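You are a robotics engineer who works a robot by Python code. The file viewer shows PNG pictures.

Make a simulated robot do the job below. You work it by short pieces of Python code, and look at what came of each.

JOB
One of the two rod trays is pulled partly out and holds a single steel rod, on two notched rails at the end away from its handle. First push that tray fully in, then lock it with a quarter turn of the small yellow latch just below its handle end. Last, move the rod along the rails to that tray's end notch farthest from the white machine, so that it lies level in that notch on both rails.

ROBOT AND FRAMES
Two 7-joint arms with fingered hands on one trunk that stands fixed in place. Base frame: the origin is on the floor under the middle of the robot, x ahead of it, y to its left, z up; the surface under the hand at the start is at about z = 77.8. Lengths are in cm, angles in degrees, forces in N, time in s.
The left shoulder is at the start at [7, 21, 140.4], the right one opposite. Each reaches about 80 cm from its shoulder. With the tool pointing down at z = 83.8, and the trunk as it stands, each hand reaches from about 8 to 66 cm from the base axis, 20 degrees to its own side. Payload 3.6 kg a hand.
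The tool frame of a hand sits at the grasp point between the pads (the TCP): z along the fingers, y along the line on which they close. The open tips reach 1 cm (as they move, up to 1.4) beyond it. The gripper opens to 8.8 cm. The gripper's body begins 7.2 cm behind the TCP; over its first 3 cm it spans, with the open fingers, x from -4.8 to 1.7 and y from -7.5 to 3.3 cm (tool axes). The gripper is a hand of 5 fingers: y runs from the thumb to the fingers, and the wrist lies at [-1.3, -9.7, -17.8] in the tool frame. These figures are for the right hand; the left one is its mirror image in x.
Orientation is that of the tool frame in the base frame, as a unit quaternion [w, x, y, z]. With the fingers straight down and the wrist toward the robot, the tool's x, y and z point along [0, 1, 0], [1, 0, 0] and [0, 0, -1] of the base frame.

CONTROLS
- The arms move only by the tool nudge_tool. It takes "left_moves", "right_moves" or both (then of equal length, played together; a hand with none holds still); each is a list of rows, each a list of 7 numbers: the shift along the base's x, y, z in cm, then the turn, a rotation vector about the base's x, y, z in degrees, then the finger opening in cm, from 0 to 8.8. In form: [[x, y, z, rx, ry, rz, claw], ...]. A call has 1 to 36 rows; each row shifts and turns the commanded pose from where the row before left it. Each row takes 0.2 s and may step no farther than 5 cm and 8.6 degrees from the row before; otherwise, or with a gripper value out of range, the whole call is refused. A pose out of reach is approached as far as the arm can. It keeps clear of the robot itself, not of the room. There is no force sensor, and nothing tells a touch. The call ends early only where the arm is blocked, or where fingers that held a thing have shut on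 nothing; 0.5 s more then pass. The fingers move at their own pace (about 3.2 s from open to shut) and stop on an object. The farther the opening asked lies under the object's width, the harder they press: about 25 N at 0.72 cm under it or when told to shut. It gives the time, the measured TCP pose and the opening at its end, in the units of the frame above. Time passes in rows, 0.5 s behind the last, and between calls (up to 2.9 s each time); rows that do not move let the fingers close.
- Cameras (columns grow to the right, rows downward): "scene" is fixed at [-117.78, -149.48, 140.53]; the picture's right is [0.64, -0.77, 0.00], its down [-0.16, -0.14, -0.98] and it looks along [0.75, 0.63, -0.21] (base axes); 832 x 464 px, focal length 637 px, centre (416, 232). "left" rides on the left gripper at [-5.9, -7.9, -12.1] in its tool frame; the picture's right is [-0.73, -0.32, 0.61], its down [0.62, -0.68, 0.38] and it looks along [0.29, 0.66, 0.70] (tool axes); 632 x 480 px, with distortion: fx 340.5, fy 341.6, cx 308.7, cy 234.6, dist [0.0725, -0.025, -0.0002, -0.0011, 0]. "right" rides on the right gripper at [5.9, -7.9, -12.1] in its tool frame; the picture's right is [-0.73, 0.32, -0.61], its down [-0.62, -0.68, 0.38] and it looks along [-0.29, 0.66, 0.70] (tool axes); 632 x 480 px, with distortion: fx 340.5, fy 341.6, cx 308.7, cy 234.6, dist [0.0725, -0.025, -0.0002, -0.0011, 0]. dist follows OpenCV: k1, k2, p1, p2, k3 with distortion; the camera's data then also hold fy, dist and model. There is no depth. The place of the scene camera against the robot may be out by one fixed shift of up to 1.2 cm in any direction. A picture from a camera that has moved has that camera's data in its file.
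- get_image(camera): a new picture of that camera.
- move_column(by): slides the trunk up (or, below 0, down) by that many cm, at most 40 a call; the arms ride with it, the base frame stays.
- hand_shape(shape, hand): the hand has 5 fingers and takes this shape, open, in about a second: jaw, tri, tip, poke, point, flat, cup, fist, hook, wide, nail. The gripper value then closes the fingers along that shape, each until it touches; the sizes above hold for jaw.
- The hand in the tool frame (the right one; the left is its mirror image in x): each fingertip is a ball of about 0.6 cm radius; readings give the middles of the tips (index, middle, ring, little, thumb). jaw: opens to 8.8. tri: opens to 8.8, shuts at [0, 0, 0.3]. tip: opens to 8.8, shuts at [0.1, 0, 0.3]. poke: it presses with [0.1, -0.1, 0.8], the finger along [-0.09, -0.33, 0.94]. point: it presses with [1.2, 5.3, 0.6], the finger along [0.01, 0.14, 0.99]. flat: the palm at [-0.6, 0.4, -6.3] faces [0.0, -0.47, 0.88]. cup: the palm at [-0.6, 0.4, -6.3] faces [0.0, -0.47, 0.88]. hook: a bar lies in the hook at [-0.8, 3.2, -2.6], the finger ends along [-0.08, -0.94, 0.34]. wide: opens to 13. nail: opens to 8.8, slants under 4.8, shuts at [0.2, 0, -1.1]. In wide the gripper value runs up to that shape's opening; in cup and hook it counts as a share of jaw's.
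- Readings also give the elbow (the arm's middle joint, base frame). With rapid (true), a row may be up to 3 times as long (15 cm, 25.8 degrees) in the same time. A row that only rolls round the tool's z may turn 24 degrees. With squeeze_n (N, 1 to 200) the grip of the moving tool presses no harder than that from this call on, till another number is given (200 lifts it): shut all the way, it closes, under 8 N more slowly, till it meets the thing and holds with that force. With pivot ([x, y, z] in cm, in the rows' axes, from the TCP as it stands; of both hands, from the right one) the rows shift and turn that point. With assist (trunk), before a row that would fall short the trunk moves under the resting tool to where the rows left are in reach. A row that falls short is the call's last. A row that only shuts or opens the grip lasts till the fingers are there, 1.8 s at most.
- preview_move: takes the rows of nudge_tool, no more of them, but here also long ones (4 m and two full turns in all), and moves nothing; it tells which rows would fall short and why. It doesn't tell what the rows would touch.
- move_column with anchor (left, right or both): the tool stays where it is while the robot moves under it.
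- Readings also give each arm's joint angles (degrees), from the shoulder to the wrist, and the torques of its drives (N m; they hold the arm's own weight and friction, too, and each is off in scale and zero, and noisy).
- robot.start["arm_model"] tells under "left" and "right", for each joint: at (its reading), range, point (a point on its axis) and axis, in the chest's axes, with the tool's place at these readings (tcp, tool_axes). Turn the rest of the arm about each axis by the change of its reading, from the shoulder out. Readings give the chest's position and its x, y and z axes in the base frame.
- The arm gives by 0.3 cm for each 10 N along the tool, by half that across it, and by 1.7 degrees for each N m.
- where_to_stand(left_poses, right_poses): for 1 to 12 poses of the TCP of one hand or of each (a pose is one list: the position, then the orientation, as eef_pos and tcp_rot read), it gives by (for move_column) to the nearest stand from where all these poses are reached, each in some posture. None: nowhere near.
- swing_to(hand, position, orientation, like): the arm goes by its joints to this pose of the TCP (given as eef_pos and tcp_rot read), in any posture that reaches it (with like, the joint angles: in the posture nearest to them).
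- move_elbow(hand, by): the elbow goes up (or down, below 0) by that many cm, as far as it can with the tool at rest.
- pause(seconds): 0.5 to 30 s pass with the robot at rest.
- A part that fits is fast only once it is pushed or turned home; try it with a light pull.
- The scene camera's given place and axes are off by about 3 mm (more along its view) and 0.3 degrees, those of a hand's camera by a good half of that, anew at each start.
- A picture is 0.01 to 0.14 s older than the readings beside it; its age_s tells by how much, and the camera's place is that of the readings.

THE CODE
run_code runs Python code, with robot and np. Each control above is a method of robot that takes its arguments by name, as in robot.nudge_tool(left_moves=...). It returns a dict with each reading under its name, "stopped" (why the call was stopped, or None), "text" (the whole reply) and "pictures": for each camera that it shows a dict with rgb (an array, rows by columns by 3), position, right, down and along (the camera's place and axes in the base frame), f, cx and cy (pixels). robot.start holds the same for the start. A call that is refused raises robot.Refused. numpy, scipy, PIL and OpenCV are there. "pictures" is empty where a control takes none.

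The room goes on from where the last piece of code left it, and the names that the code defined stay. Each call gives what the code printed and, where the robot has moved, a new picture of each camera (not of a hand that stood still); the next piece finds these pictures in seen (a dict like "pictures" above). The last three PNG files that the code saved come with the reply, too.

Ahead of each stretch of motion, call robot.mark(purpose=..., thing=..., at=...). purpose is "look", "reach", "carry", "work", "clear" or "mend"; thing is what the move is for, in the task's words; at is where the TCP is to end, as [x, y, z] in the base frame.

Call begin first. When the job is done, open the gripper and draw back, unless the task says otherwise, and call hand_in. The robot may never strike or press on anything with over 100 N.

Request:
begin()

```text
The code runs in /workdir/runs/start0.
time: 0.0
left_eef_pos: [56.29, 16.99, 115.26]
left_tcp_rot: [0.0, 0.707, 0.707, -0.001]
left_width: 8.76
left_shape: jaw
left_fingertips: [[-0.45, 4.87, 0.16], [0.87, 4.96, 0.3], [2.32, 5.01, -0.05], [3.6, 4.79, -1.67], [0.07, -4.95, 0.15]]
left_joint angles: [82.9, 48.1, -94.1, 107.6, 47.8, -66.3, 69.9]
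left_joint torques: [13.21, 0.41, 5.78, 0.51, -0.42, 0.05, -0.1]
left_elbow: [29.22, 41.84, 137.37]
right_eef_pos: [47.01, -31.98, 105.18]
right_tcp_rot: [-0.001, 0.707, 0.707, -0.001]
right_width: 8.74
right_shape: jaw
right_fingertips: [[0.5, 4.95, 0.18], [-0.97, 5.0, 0.23], [-2.3, 5.0, 0.1], [-3.62, 4.87, -1.58], [-0.06, -5.01, 0.09]]
right_joint angles: [1.4, 52.5, -13.0, 115.9, 33.3, -64.8, 31.3]
right_joint torques: [8.0, 8.39, 4.2, 3.19, -0.29, 0.38, -0.11]
right_elbow: [10.26, -44.8, 121.07]
trunk travel left (down, up): [-94.0, 0.0]
chest position: [0.43, -0.01, 140.52]
chest axes: [[1.0, -0.0002, -0.0024], [0.0002, 1.0, 0.0004], [0.0024, -0.0004, 1.0]]
at 0 s; pictures: scene, right, left
```

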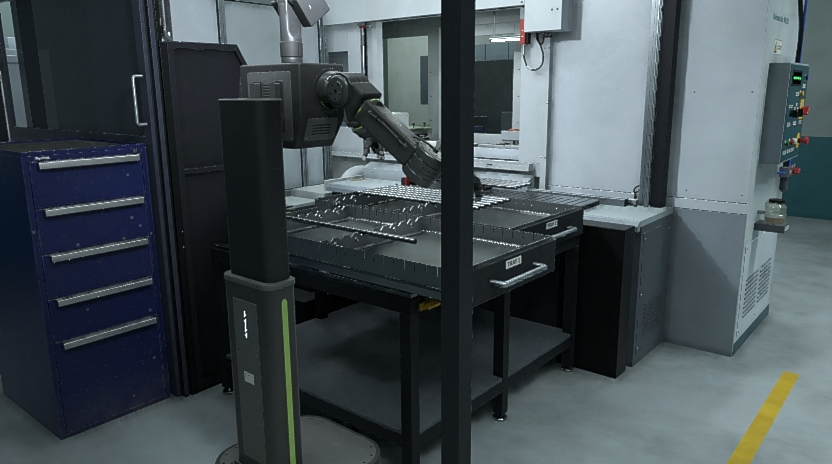

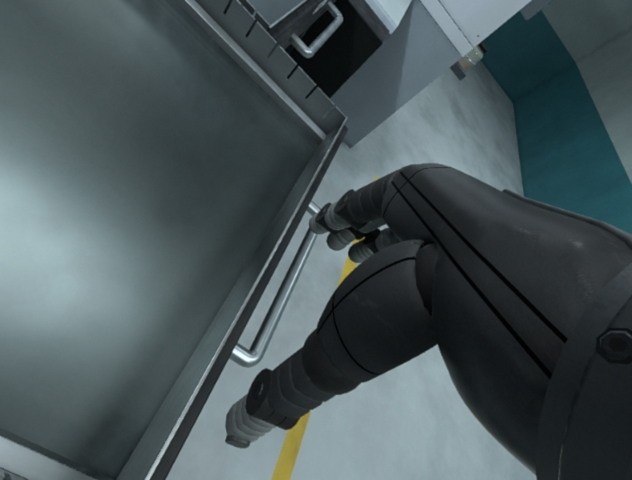

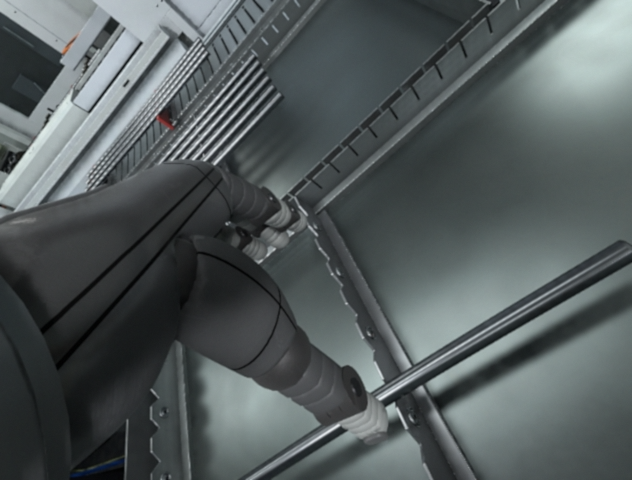

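```python
import numpy as np, cv2, json
from PIL import Image
S=robot.start
print(S.keys())
for k,p in S['pictures'].items():
    print(k,{a:(b if a!='rgb' else b.shape) for a,b in p.items()})
print(json.dumps(S['arm_model'],default=str))
def crop(p,box,sc,name):
    im=Image.fromarray(p['rgb']).crop(box)
    im=im.resize((int(im.width*sc),int(im.height*sc)),Image.BICUBIC); im.save(name)
P0=S['pictures']
crop(P0['scene'],(260,150,620,350),4,'a.png')
crop(P0['scene'],(390,230,580,340),7,'b.png')
```

```text
dict_keys(['stopped', 'text', 'time', 'left_eef_pos', 'left_tcp_rot', 'left_width', 'left_shape', 'left_fingertips', 'left_joint angles', 'left_joint torques', 'left_elbow', 'right_eef_pos', 'right_tcp_rot', 'right_width', 'right_shape', 'right_fingertips', 'right_joint angles', 'right_joint torques', 'right_elbow', 'trunk travel left (down, up)', 'chest position', 'chest axes', 'pictures', 'arm_model'])
scene {'position': array([-117.78, -149.48,  140.53]), 'right': array([ 0.6402, -0.7682,  0.    ]), 'down': array([-0.1647, -0.1372, -0.9768]), 'along': array([ 0.7504,  0.6253, -0.2143]), 'f': 637.4, 'cx': 416.0, 'cy': 232.0, 'age_s': 0.051, 'rgb': (464, 832, 3)}
right {'position': array([ 39.33, -26.24, 117.34]), 'right': array([ 0.3224, -0.727 ,  0.6062]), 'down': array([-0.6813, -0.6229, -0.3846]), 'along': array([ 0.6572, -0.289 , -0.6961]), 'f': 340.5, 'cx': 308.7, 'cy': 234.6, 'fy': 341.6, 'dist': array([ 0.0725, -0.025 , -0.0002, -0.0011,  0.    ]), 'model': 'radial', 'age_s': 0.046, 'rgb': (480, 632, 3)}
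left {'position': array([ 48.36,  11.36, 127.37]), 'right': array([-0.3229, -0.7253, -0.6079]), 'down': array([-0.6826,  0.6234, -0.3813]), 'along': array([ 0.6555,  0.2919, -0.6964]), 'f': 340.5, 'cx': 308.7, 'cy': 234.6, 'fy': 341.6, 'dist': array([ 0.0725, -0.025 , -0.0002, -0.0011,  0.    ]), 'model': 'radial', 'age_s': 0.034, 'rgb': (480, 632, 3)}
{"left": {"at": [82.92, 48.11, -94.13, 107.6, 47.78, -66.3, 69.86], "range": [[-66.0, 170.0], [-23.0, 147.0], [-147.0, 147.0], [2.0, 144.0], [-164.0, 164.0], [-81.0, 81.0], [-172.0, 172.0]], "point": [[6.66, 14.29, 0.03], [6.66, 21.08, 0.02], [12.76, 27.93, -0.72], [29.11, 41.98, -2.93], [36.19, 35.45, -4.5], [45.97, 18.42, -7.05], [49.3, 18.41, -11.43]], "axis": [[0.0, -1.0, 0.0004], [0.1209, 0.0004, 0.9927], [-0.6627, -0.7445, 0.081], [-0.1738, 0.0477, -0.9836], [-0.4939, 0.8599, 0.129], [-0.7478, -0.3443, -0.5677], [-0.6049, 0.0005, 0.7963]], "slides": [false, false, false, false, false, false, false], "tcp": [55.73, 17.15, -24.8], "tool_axes": [[0.0003, 1.0, -0.0004], [1.0, -0.0003, 0.0038], [0.0038, -0.0004, -1.0]]}, "right": {"at": [1.38, 52.53, -12.99, 115.87, 33.31, -64.76, 31.27], "range": [[-66.0, 170.0], [-23.0, 147.0], [-147.0, 147.0], [2.0, 144.0], [-164.0, 164.0], [-81.0, 81.0], [-172.0, 172.0]], "point": [[6.66, -14.18, 0.04], [6.66, -20.98, 0.04], [6.81, -28.28, -5.56], [10.0, -44.93, -19.05], [19.43, -42.47, -19.65], [36.73, -33.17, -17.11], [40.06, -33.17, -21.49]], "axis": [[0.0, -1.0, 0.0004], [-0.9996, 0.0, -0.0265], [0.0161, -0.7939, -0.6078], [0.2042, -0.5925, 0.7793], [0.8737, 0.4693, 0.1279], [0.4131, -0.8547, 0.3143], [0.6048, -0.0005, -0.7963]], "slides": [false, false, false, false, false, false, false], "tcp": [46.49, -31.92, -34.86], "tool_axes": [[0.0003, 1.0, -0.0003], [1.0, -0.0003, 0.0038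], [0.0038, -0.0003, -1.0]]}}
at 0 s; pictures: a.png, b.png
```

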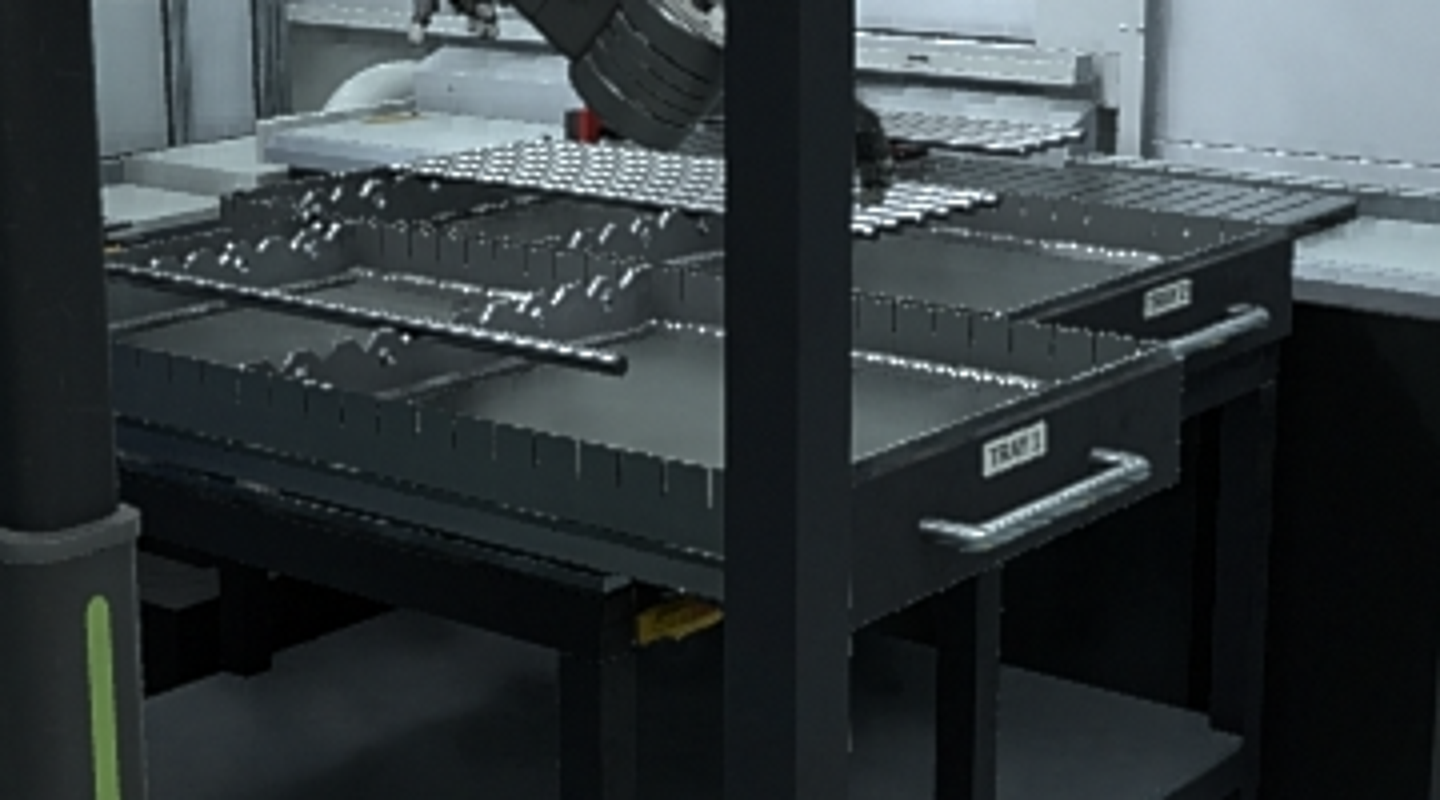

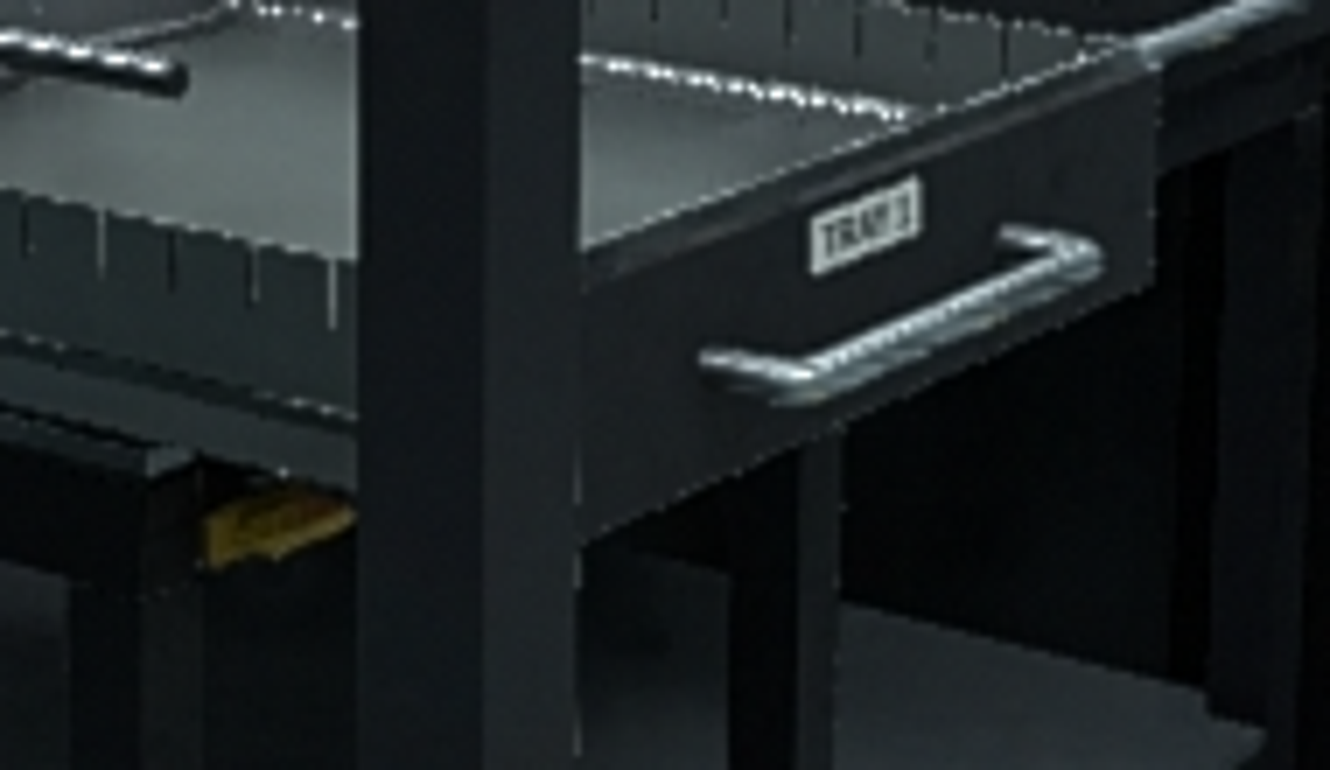

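```python
from scipy.spatial.transform import Rotation as Rot
np.set_printoptions(precision=2,suppress=True)
def Kd(p):
    K=np.array([[p['f'],0,p['cx']],[0,p.get('fy',p['f']),p['cy']],[0,0,1.]])
    return K,np.array(p.get('dist',np.zeros(5)),float)
def Rc(p): return np.array([p['right'],p['down'],p['along']],float)
def ray(p,uv):
    K,d=Kd(p)
    x=cv2.undistortPoints(np.array([[uv]],float),K,d)[0,0]
    v=Rc(p).T@np.array([x[0],x[1],1.]); return np.array(p['position'],float),v/np.linalg.norm(v)
def proj(p,X):
    K,d=Kd(p); X=np.atleast_2d(np.array(X,float))
    Xc=(X-np.array(p['position']))@Rc(p).T
    return cv2.projectPoints(Xc,np.zeros(3),np.zeros(3),K,d)[0][:,0]
def hit(p,uv,ax,val):
    o,v=ray(p,uv); return o+v*(val-o[ax])/v[ax]
def tri(*obs):
    A=np.zeros((3,3));b=np.zeros(3);rs=[]
    for p,uv in obs:
        o,v=ray(p,uv);M=np.eye(3)-np.outer(v,v);A+=M;b+=M@o;rs.append((o,M))
    X=np.linalg.solve(A,b); return X,np.array([np.linalg.norm(M@(X-o)) for o,M in rs])
def crop(p,box,sc,name,gam=1.0,grid=0):
    a=p['rgb']
    if gam!=1: a=(255*(a/255.)**gam).astype(np.uint8)
    im=Image.fromarray(a).crop(box)
    im=im.resize((int(im.width*sc),int(im.height*sc)),Image.BICUBIC)
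    a=np.array(im)
    if grid:
        for u in range((box[0]//grid+1)*grid,box[2],grid):
            x=int((u+.5-box[0])*sc); cv2.line(a,(x,0),(x,10),(255,255,0),1); cv2.putText(a,str(u),(x-12,22),0,0.4,(255,255,0),1)
            for v in range((box[1]//grid+1)*grid,box[3],grid):
                y=int((v+.5-box[1])*sc); cv2.circle(a,(x,y),1,(255,60,60),-1)
        for v in range((box[1]//grid+1)*grid,box[3],grid):
            y=int((v+.5-box[1])*sc); cv2.line(a,(0,y),(10,y),(255,255,0),1); cv2.putText(a,str(v),(12,y+4),0,0.4,(255,255,0),1)
    Image.fromarray(a).save(name)
sc,rr,ll=P0['scene'],P0['right'],P0['left']
print('handle near corner',tri((sc,(390+795/7,230+388/7)),(rr,(250,359))))
print('handle far root',tri((sc,(390+1005/7,230+237/7)),(rr,(309,205))))
print('tray far front top corner',tri((sc,(390+1160/7,230+48/7)),(rr,(347,120))))
print('handle2 far corner',tri((sc,(260+1258/4,150+318/4)),(rr,(338,17))))
print('rod end',tri((sc,(390+178/7,230+78/7)),(ll,(632,250))))
crop(rr,(180,0,460,240),5,'a.png',0.7,20)
crop(rr,(0,200,340,480),4,'b.png',0.7,20)
crop(ll,(100,140,632,480),2.8,'c.png',0.7,20)
```

```text
handle near corner (array([ 54.52, -42.83,  78.33]), array([0.45, 0.45]))
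handle far root (array([ 80.08, -39.7 ,  79.87]), array([0.17, 0.17]))
tray far front top corner (array([100.07, -37.28,  85.31]), array([0.96, 0.96]))
handle2 far corner (array([146.65, -22.87,  78.72]), array([0.68, 0.68]))
rod end (array([59.73, -0.41, 85.91]), array([0.72, 0.72]))
at 0 s; pictures: a.png, b.png, c.png
```

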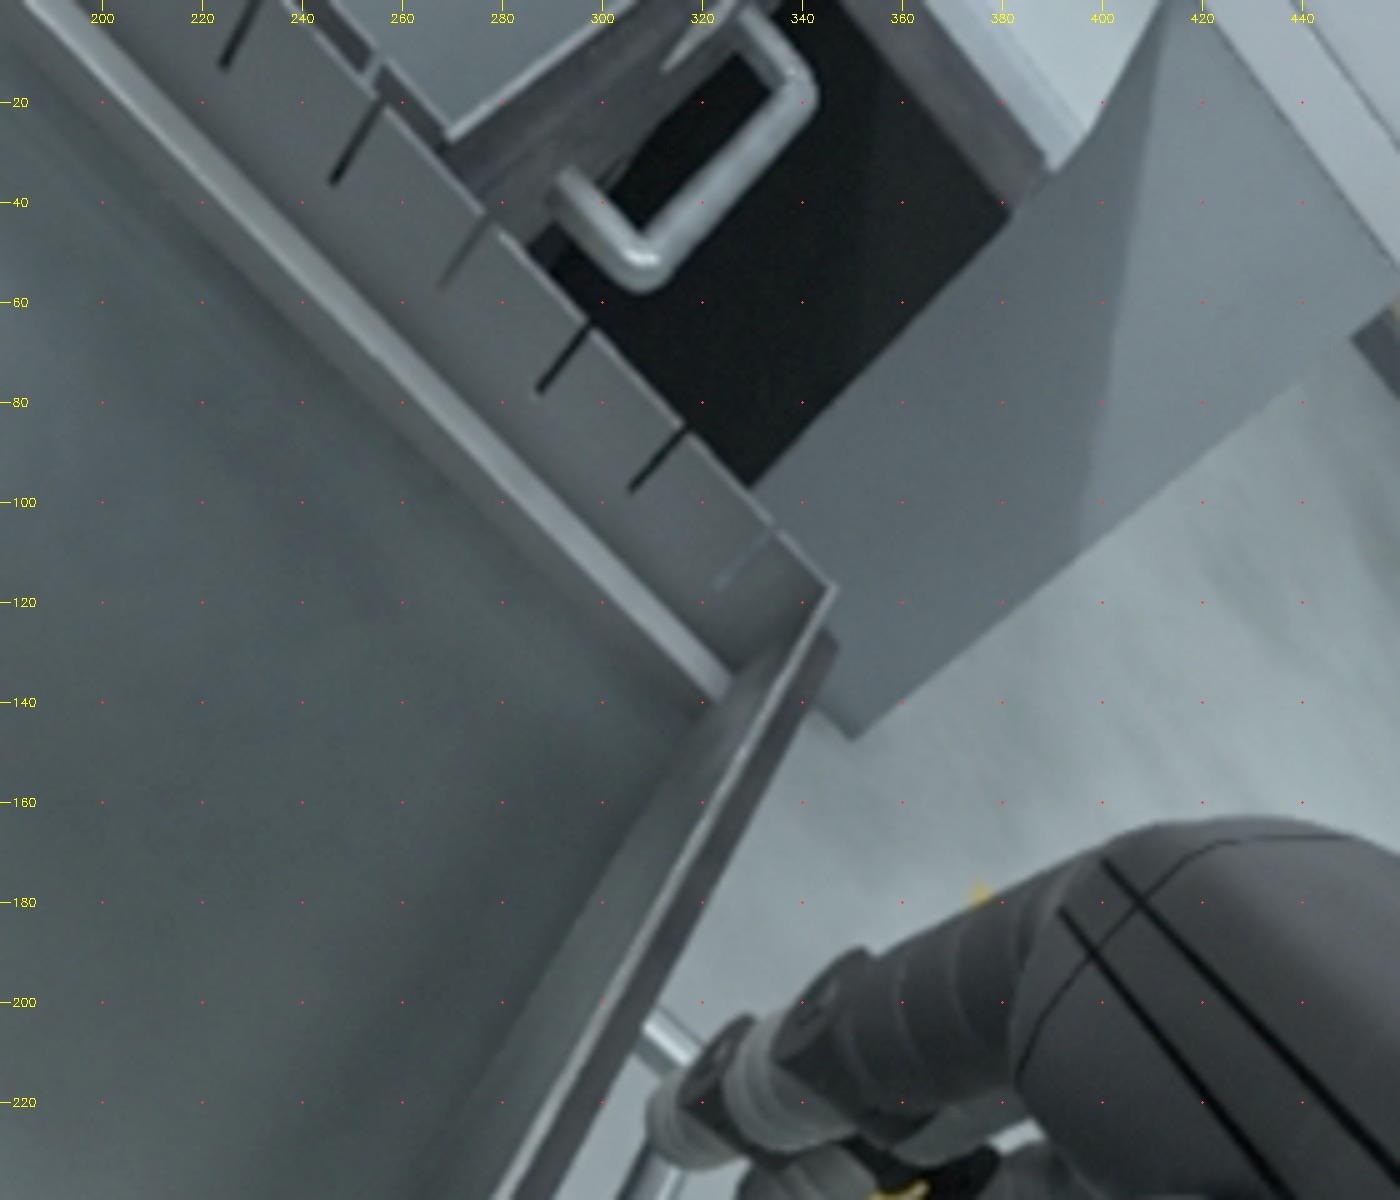

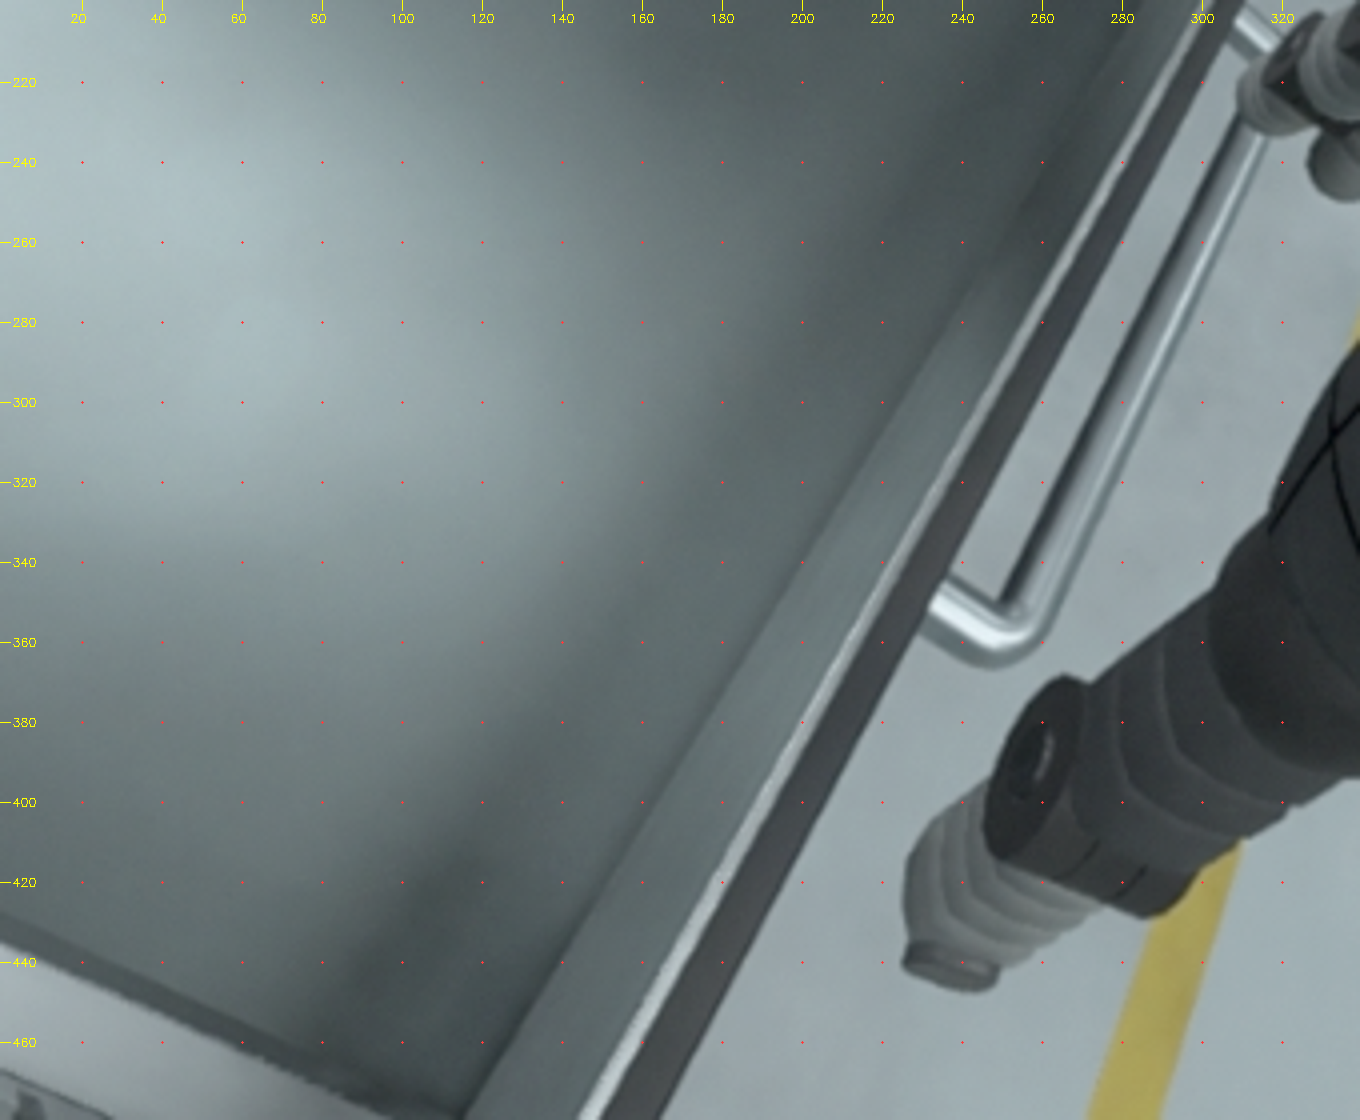

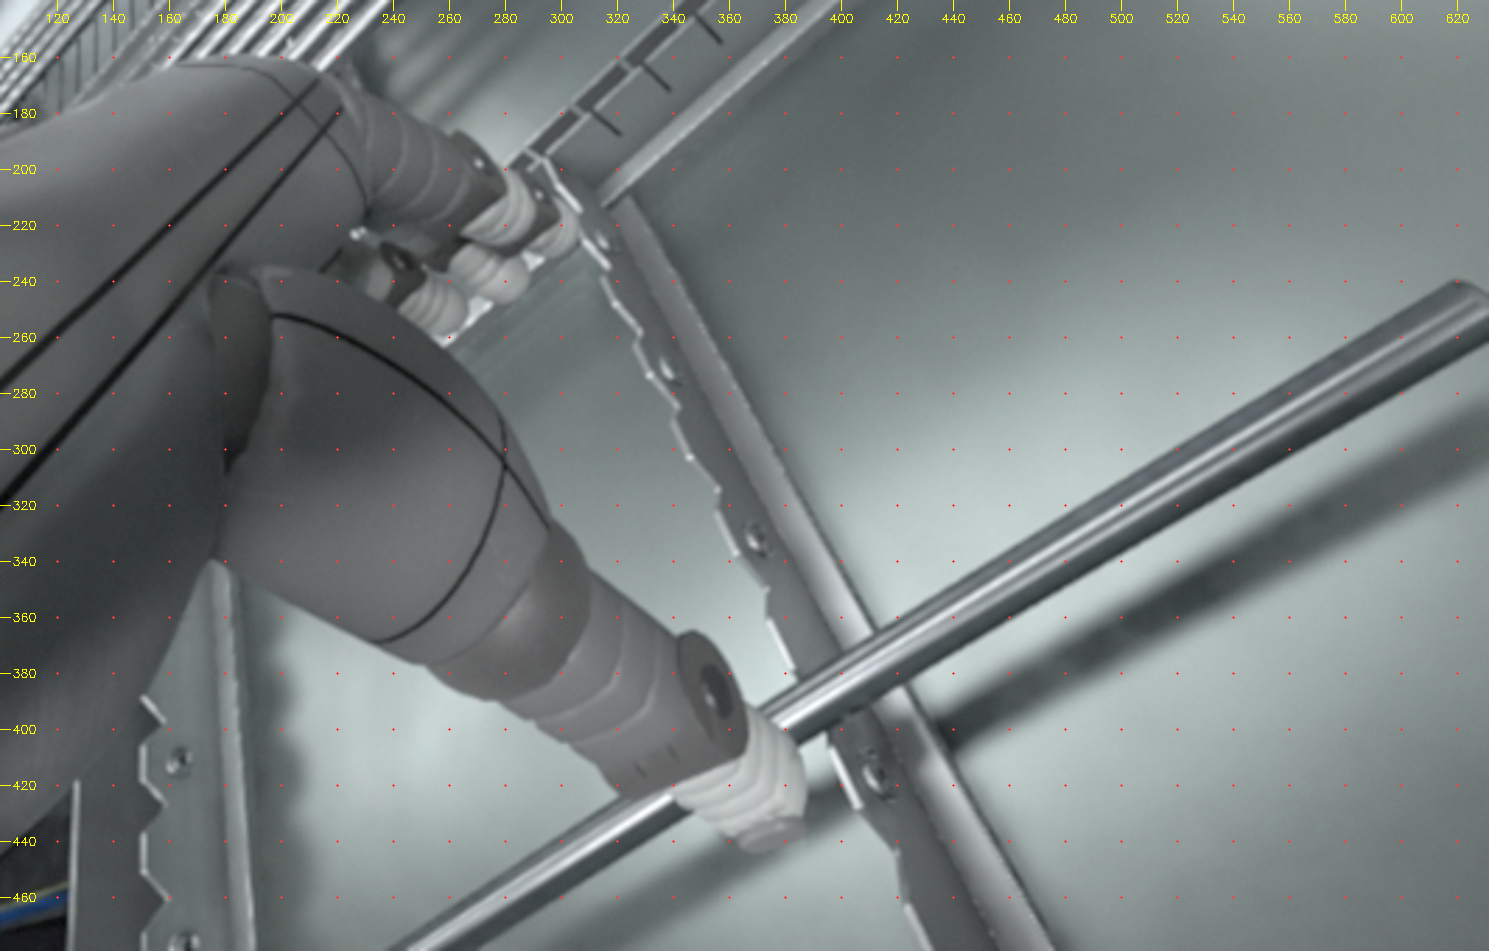

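```python
def ortho(p,ax,val,r0,r1,s,name,gam=0.7,grid=5):
    # ax=2: rows = x (down decreasing), cols = y (right decreasing); ax=1: cols=x increasing, rows = z decreasing; ax=0: cols=y decreasing, rows=z decreasing
    a=np.arange(r0[1],r0[0],-1/s)
    b=np.arange(r1[1],r1[0],-1/s) if ax!=1 else np.arange(r1[0],r1[1],1/s)
    A,B=np.meshgrid(a,b,indexing='ij');V=np.full_like(A,val)
    X={2:np.stack([A,B,V],-1),1:np.stack([B,V,A],-1),0:np.stack([V,B,A],-1)}[ax].reshape(-1,3)
    Xc=(X-np.array(p['position']))@Rc(p).T
    K,d=Kd(p); x=Xc[:,0]/Xc[:,2];y=Xc[:,1]/Xc[:,2];r2=x*x+y*y
    f=1+d[0]*r2+d[1]*r2**2
    u=K[0,0]*(x*f+2*d[2]*x*y+d[3]*(r2+2*x*x))+K[0,2];v=K[1,1]*(y*f+d[2]*(r2+2*y*y)+2*d[3]*x*y)+K[1,2]
    bad=(Xc[:,2]<=0)|(r2>1.8);u[bad]=-10;v[bad]=-10
    im=(255*(p['rgb']/255.)**gam).astype(np.uint8)
    o=cv2.remap(im,u.reshape(A.shape).astype(np.float32),v.reshape(A.shape).astype(np.float32),cv2.INTER_CUBIC)
    for aa in np.arange(np.ceil(r0[0]/grid)*grid,r0[1],grid):
        yy=int(round((r0[1]-aa)*s)); cv2.putText(o,'%g'%aa,(2,yy+4),0,0.4,(255,255,0),1)
        for bb in np.arange(np.ceil(r1[0]/grid)*grid,r1[1],grid):
            xx=int(round(((r1[1]-bb) if ax!=1 else (bb-r1[0]))*s)); cv2.circle(o,(xx,yy),1,(255,60,60),-1); cv2.putText(o,'%g'%bb,(xx-10,12),0,0.4,(255,255,0),1)
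    Image.fromarray(o).save(name); return o
ortho(rr,2,85.5,(25,125),(-60,20),10,'a.png')
ortho(ll,2,85.5,(25,125),(-30,70),10,'b.png')
crop(sc,(380,270,470,340),14,'c.png',0.5,10)
for y in (-15,-17,-19,-21): print(hit(sc,(420,307),1,y),hit(sc,(440,303.5),1,y))
```

```text
[ 45.78 -15.    67.27] [ 57.22 -15.    65.56]
[ 43.35 -17.    68.36] [ 54.62 -17.    66.68]
[ 40.92 -19.    69.45] [ 52.01 -19.    67.79]
[ 38.49 -21.    70.54] [ 49.41 -21.    68.91]
at 0 s; pictures: a.png, b.png, c.png
```

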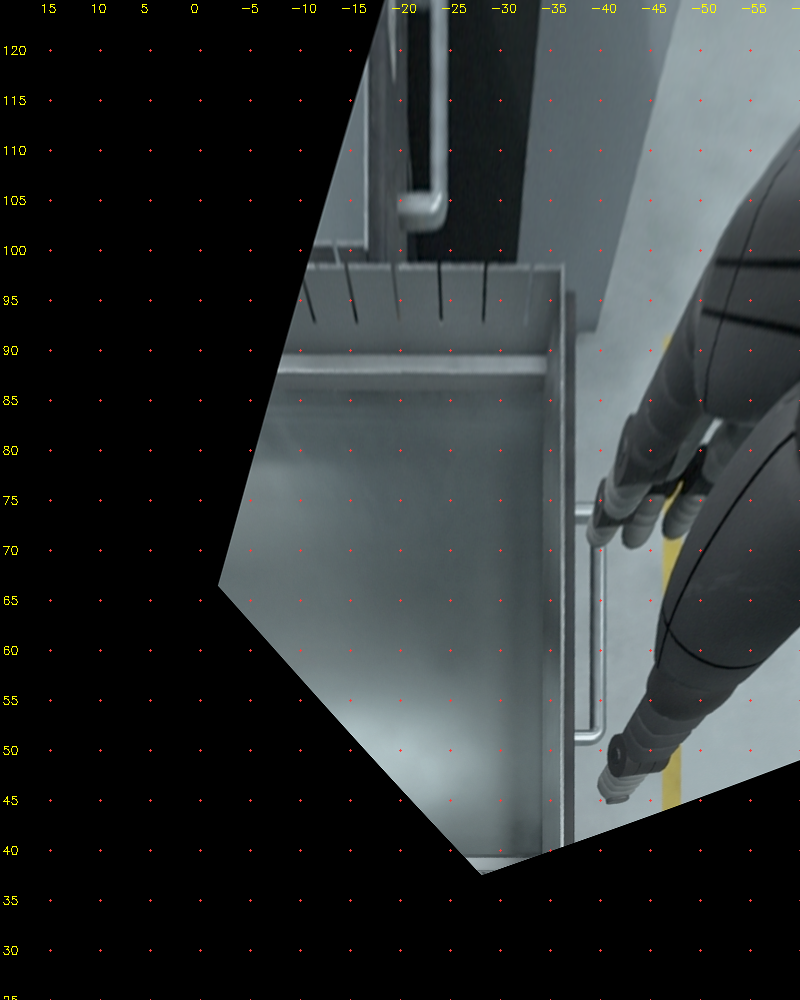

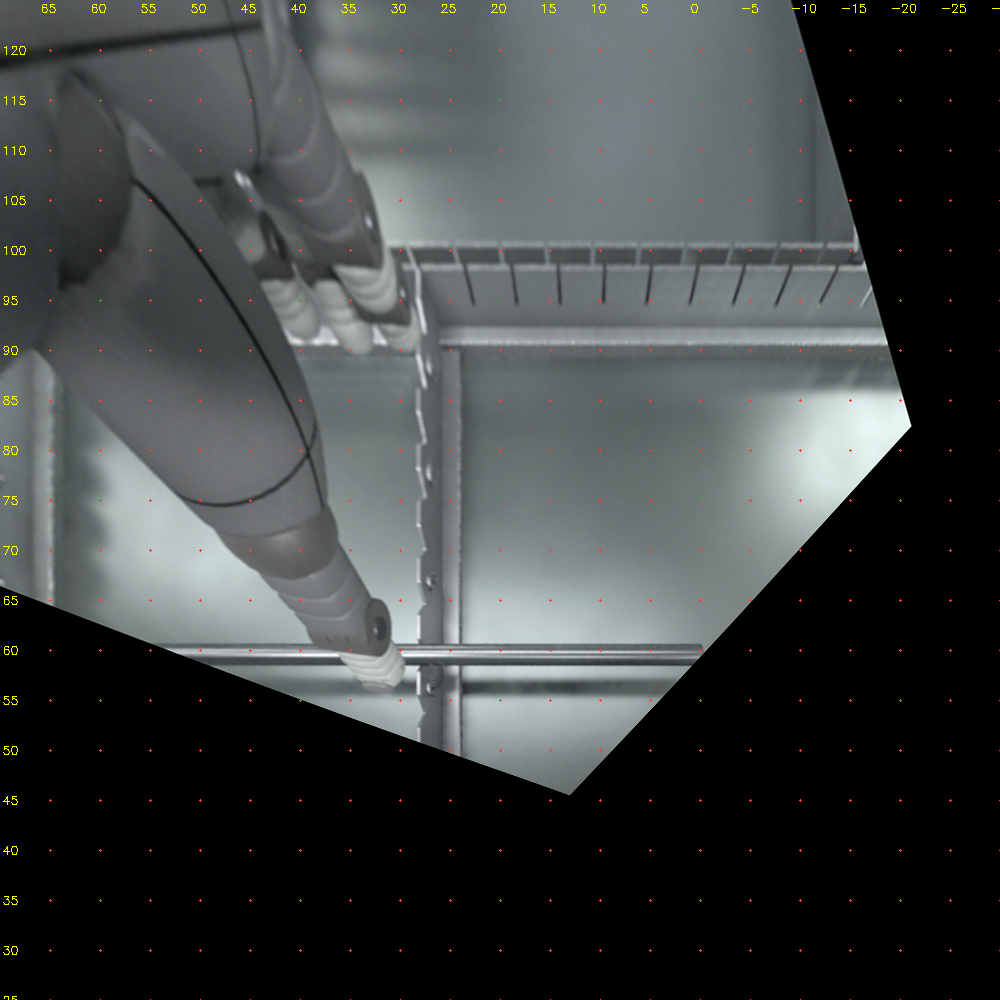

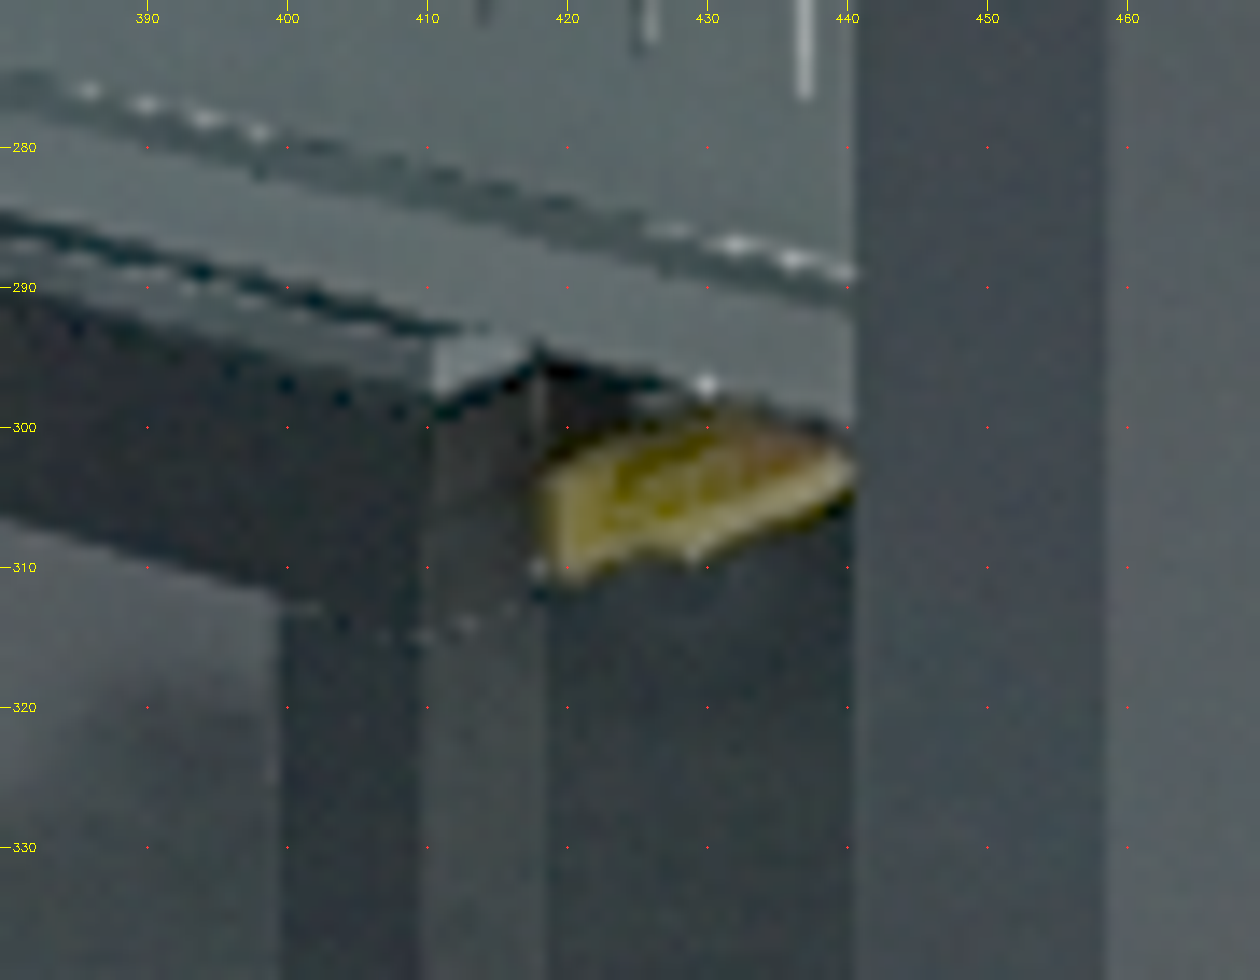

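```python
ims=[robot.get_image(camera='scene')['pictures']['scene'] for i in range(6)]
sc2=dict(ims[0]); sc2['rgb']=np.mean([i['rgb'] for i in ims],0).astype(np.uint8)
crop(sc2,(0,0,832,464),2,'a.png',0.55,50)
crop(sc2,(280,0,560,230),5,'b.png',0.55,20)
crop(sc2,(380,200,620,464),5,'c.png',0.5,20)
```

```text
at 0 s; pictures: a.png, b.png, c.png
```

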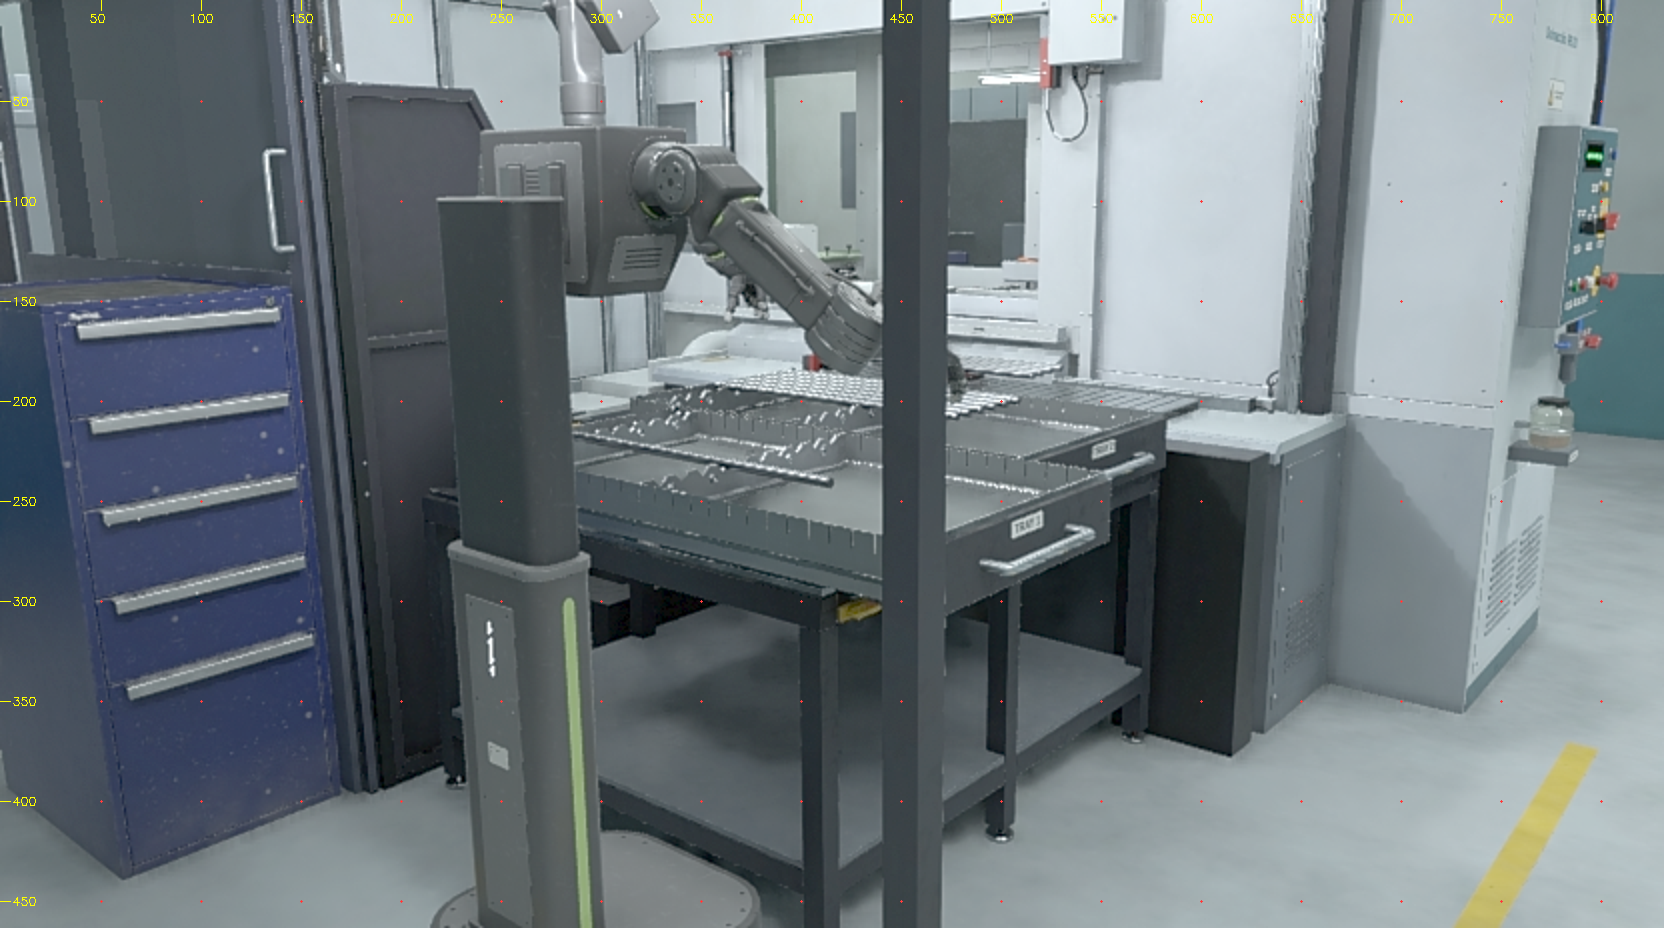

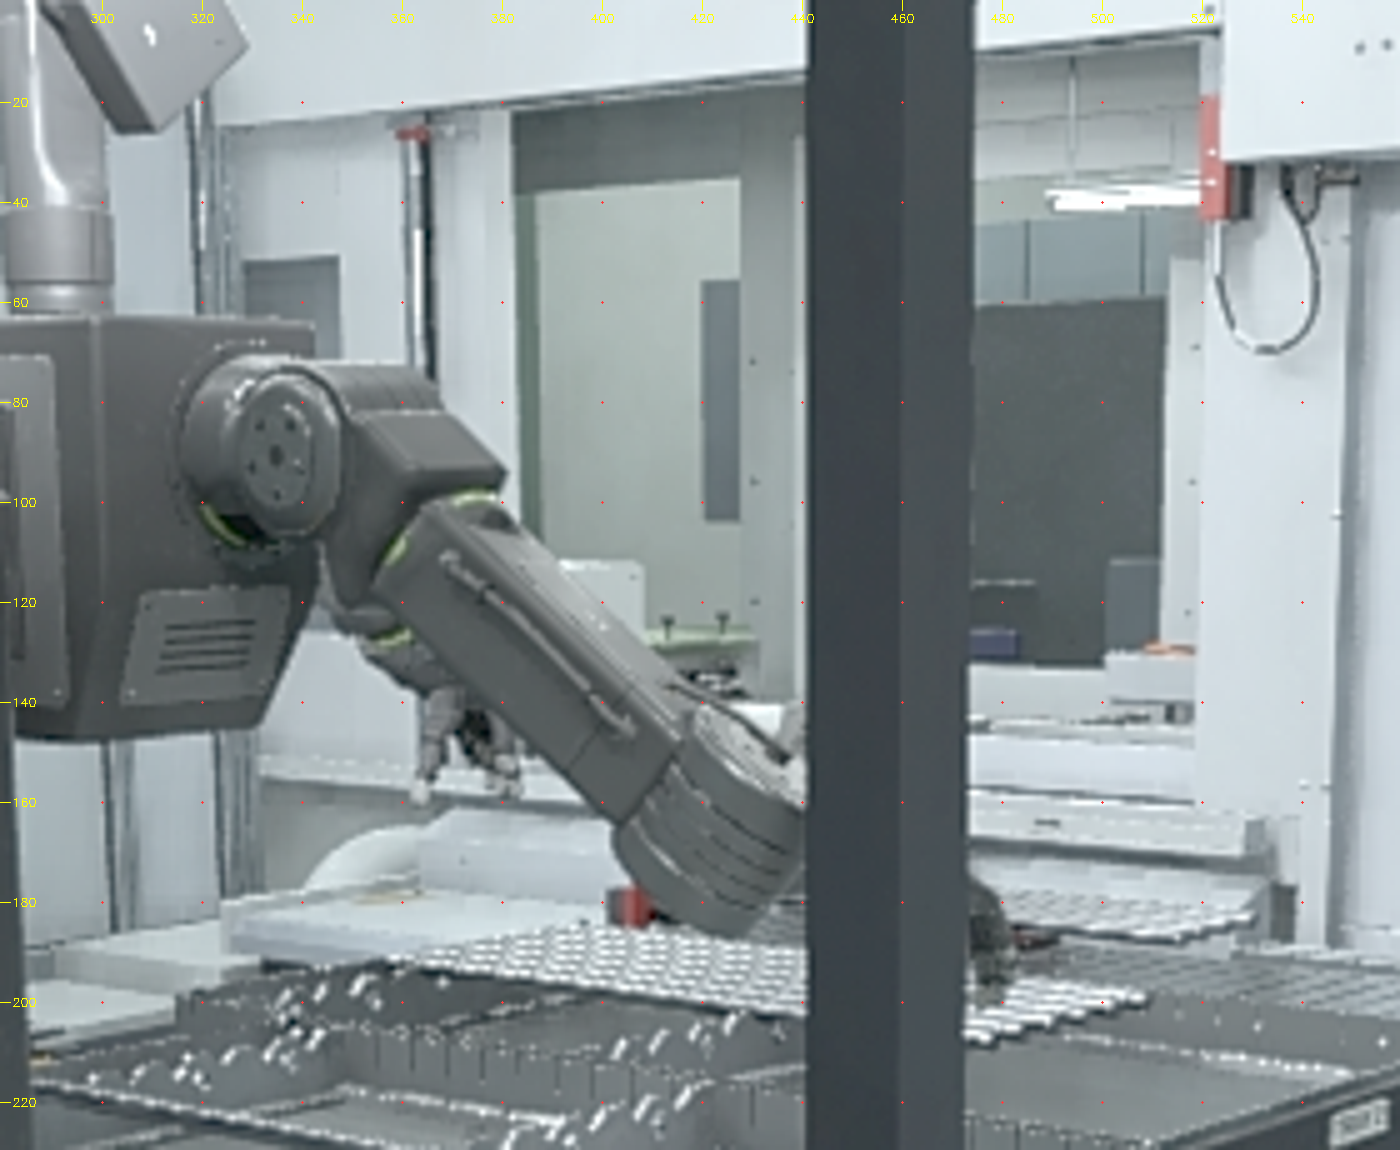

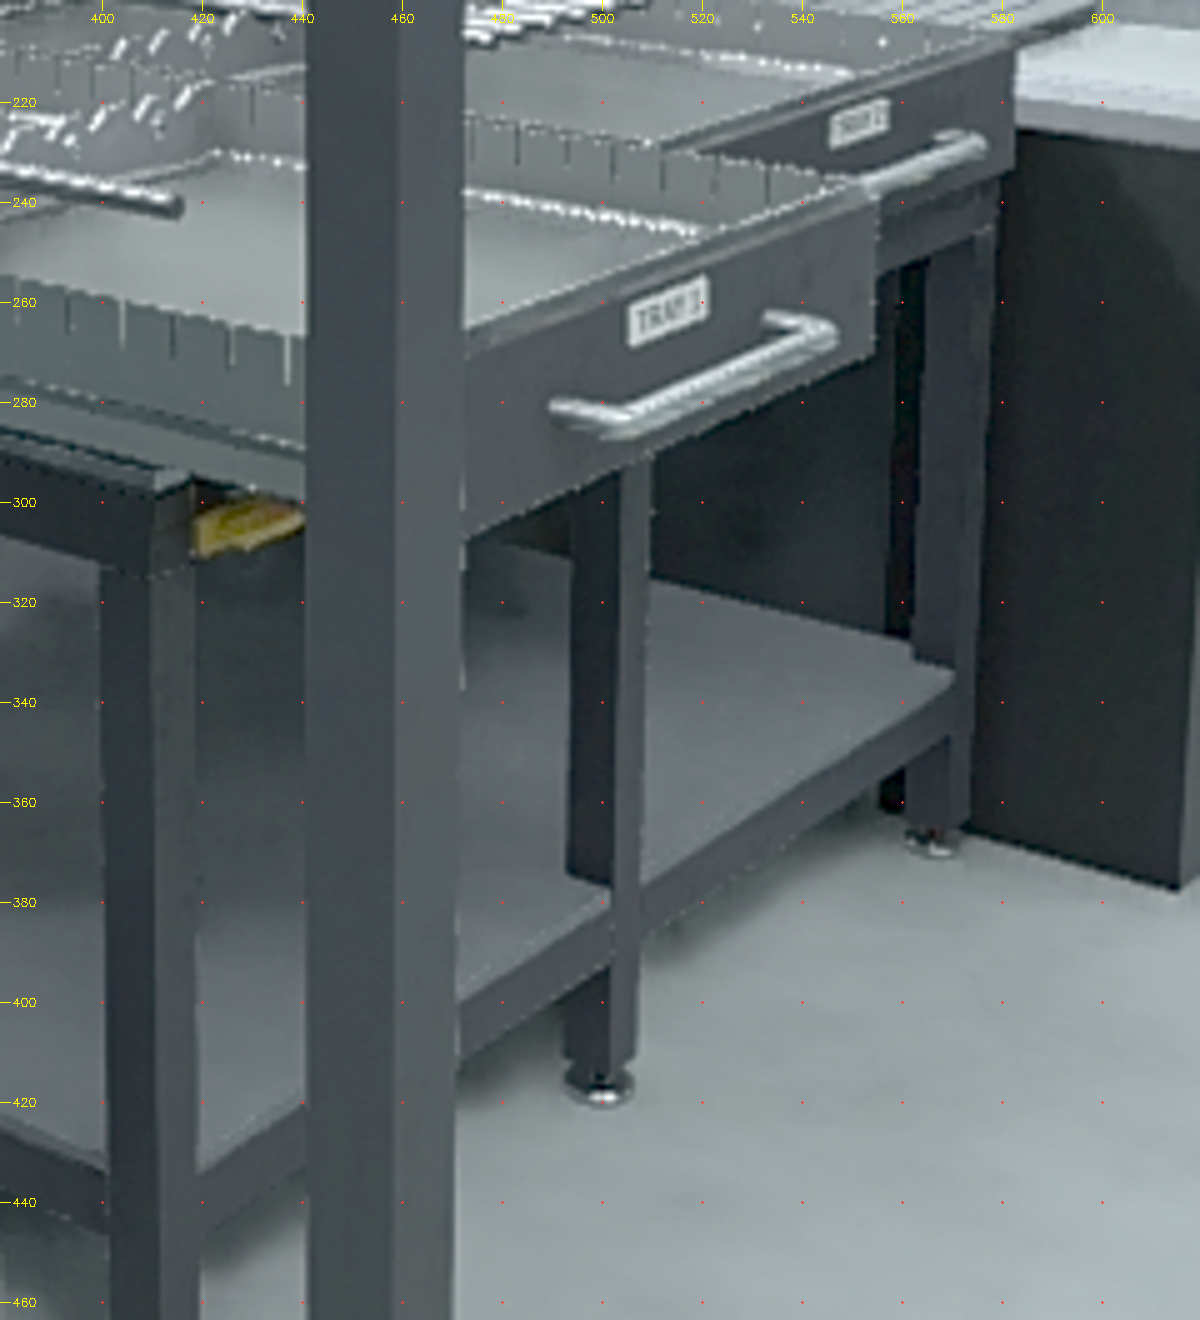

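```python
for n,uv in dict(postL=(180,396),postL2=(188,396),panel0=(192,393),panel1=(220,385),cab=(168,398),cab2=(62,438),foot_far_left=(228,391),foot_mid=(499.5,418),foot_far=(566,369.5)).items(): print(n,hit(sc,uv,2,0))
for d in (100,120,140,150,160,170): 
    o,v=ray(sc,(457,232)); print(d,o+v*d, 32*d/637/1.4)
crop(sc2,(120,0,260,420),3,'a.png',0.5,20)
ortho(sc2,1,-17,(40,100),(25,170),9,'b.png',0.5)
ortho(sc2,0,36,(50,100),(-45,105),9,'c.png',0.5)
```

```text
postL [ 24.37 114.43   0.  ]
postL2 [ 26.79 111.52   0.  ]
panel0 [ 29.7  112.85   0.  ]
panel1 [ 43.18 109.99   0.  ]
cab [ 19.67 116.91   0.  ]
cab2 [-27.2  117.69   0.  ]
foot_far_left [ 41.94 101.42   0.  ]
foot_mid [103.48 -13.09   0.  ]
foot_far [168.4  -12.29   0.  ]
100 [-38.79 -92.01 119.14] 3.5882484862076702
120 [-22.99 -80.52 114.87] 4.305898183449204
140 [ -7.19 -69.02 110.59] 5.023547880690738
150 [  0.71 -63.28 108.45] 5.382372729311505
160 [  8.61 -57.53 106.31] 5.7411975779322715
170 [ 16.51 -51.78 104.17] 6.10002242655304
at 0 s; pictures: a.png, b.png, c.png
```

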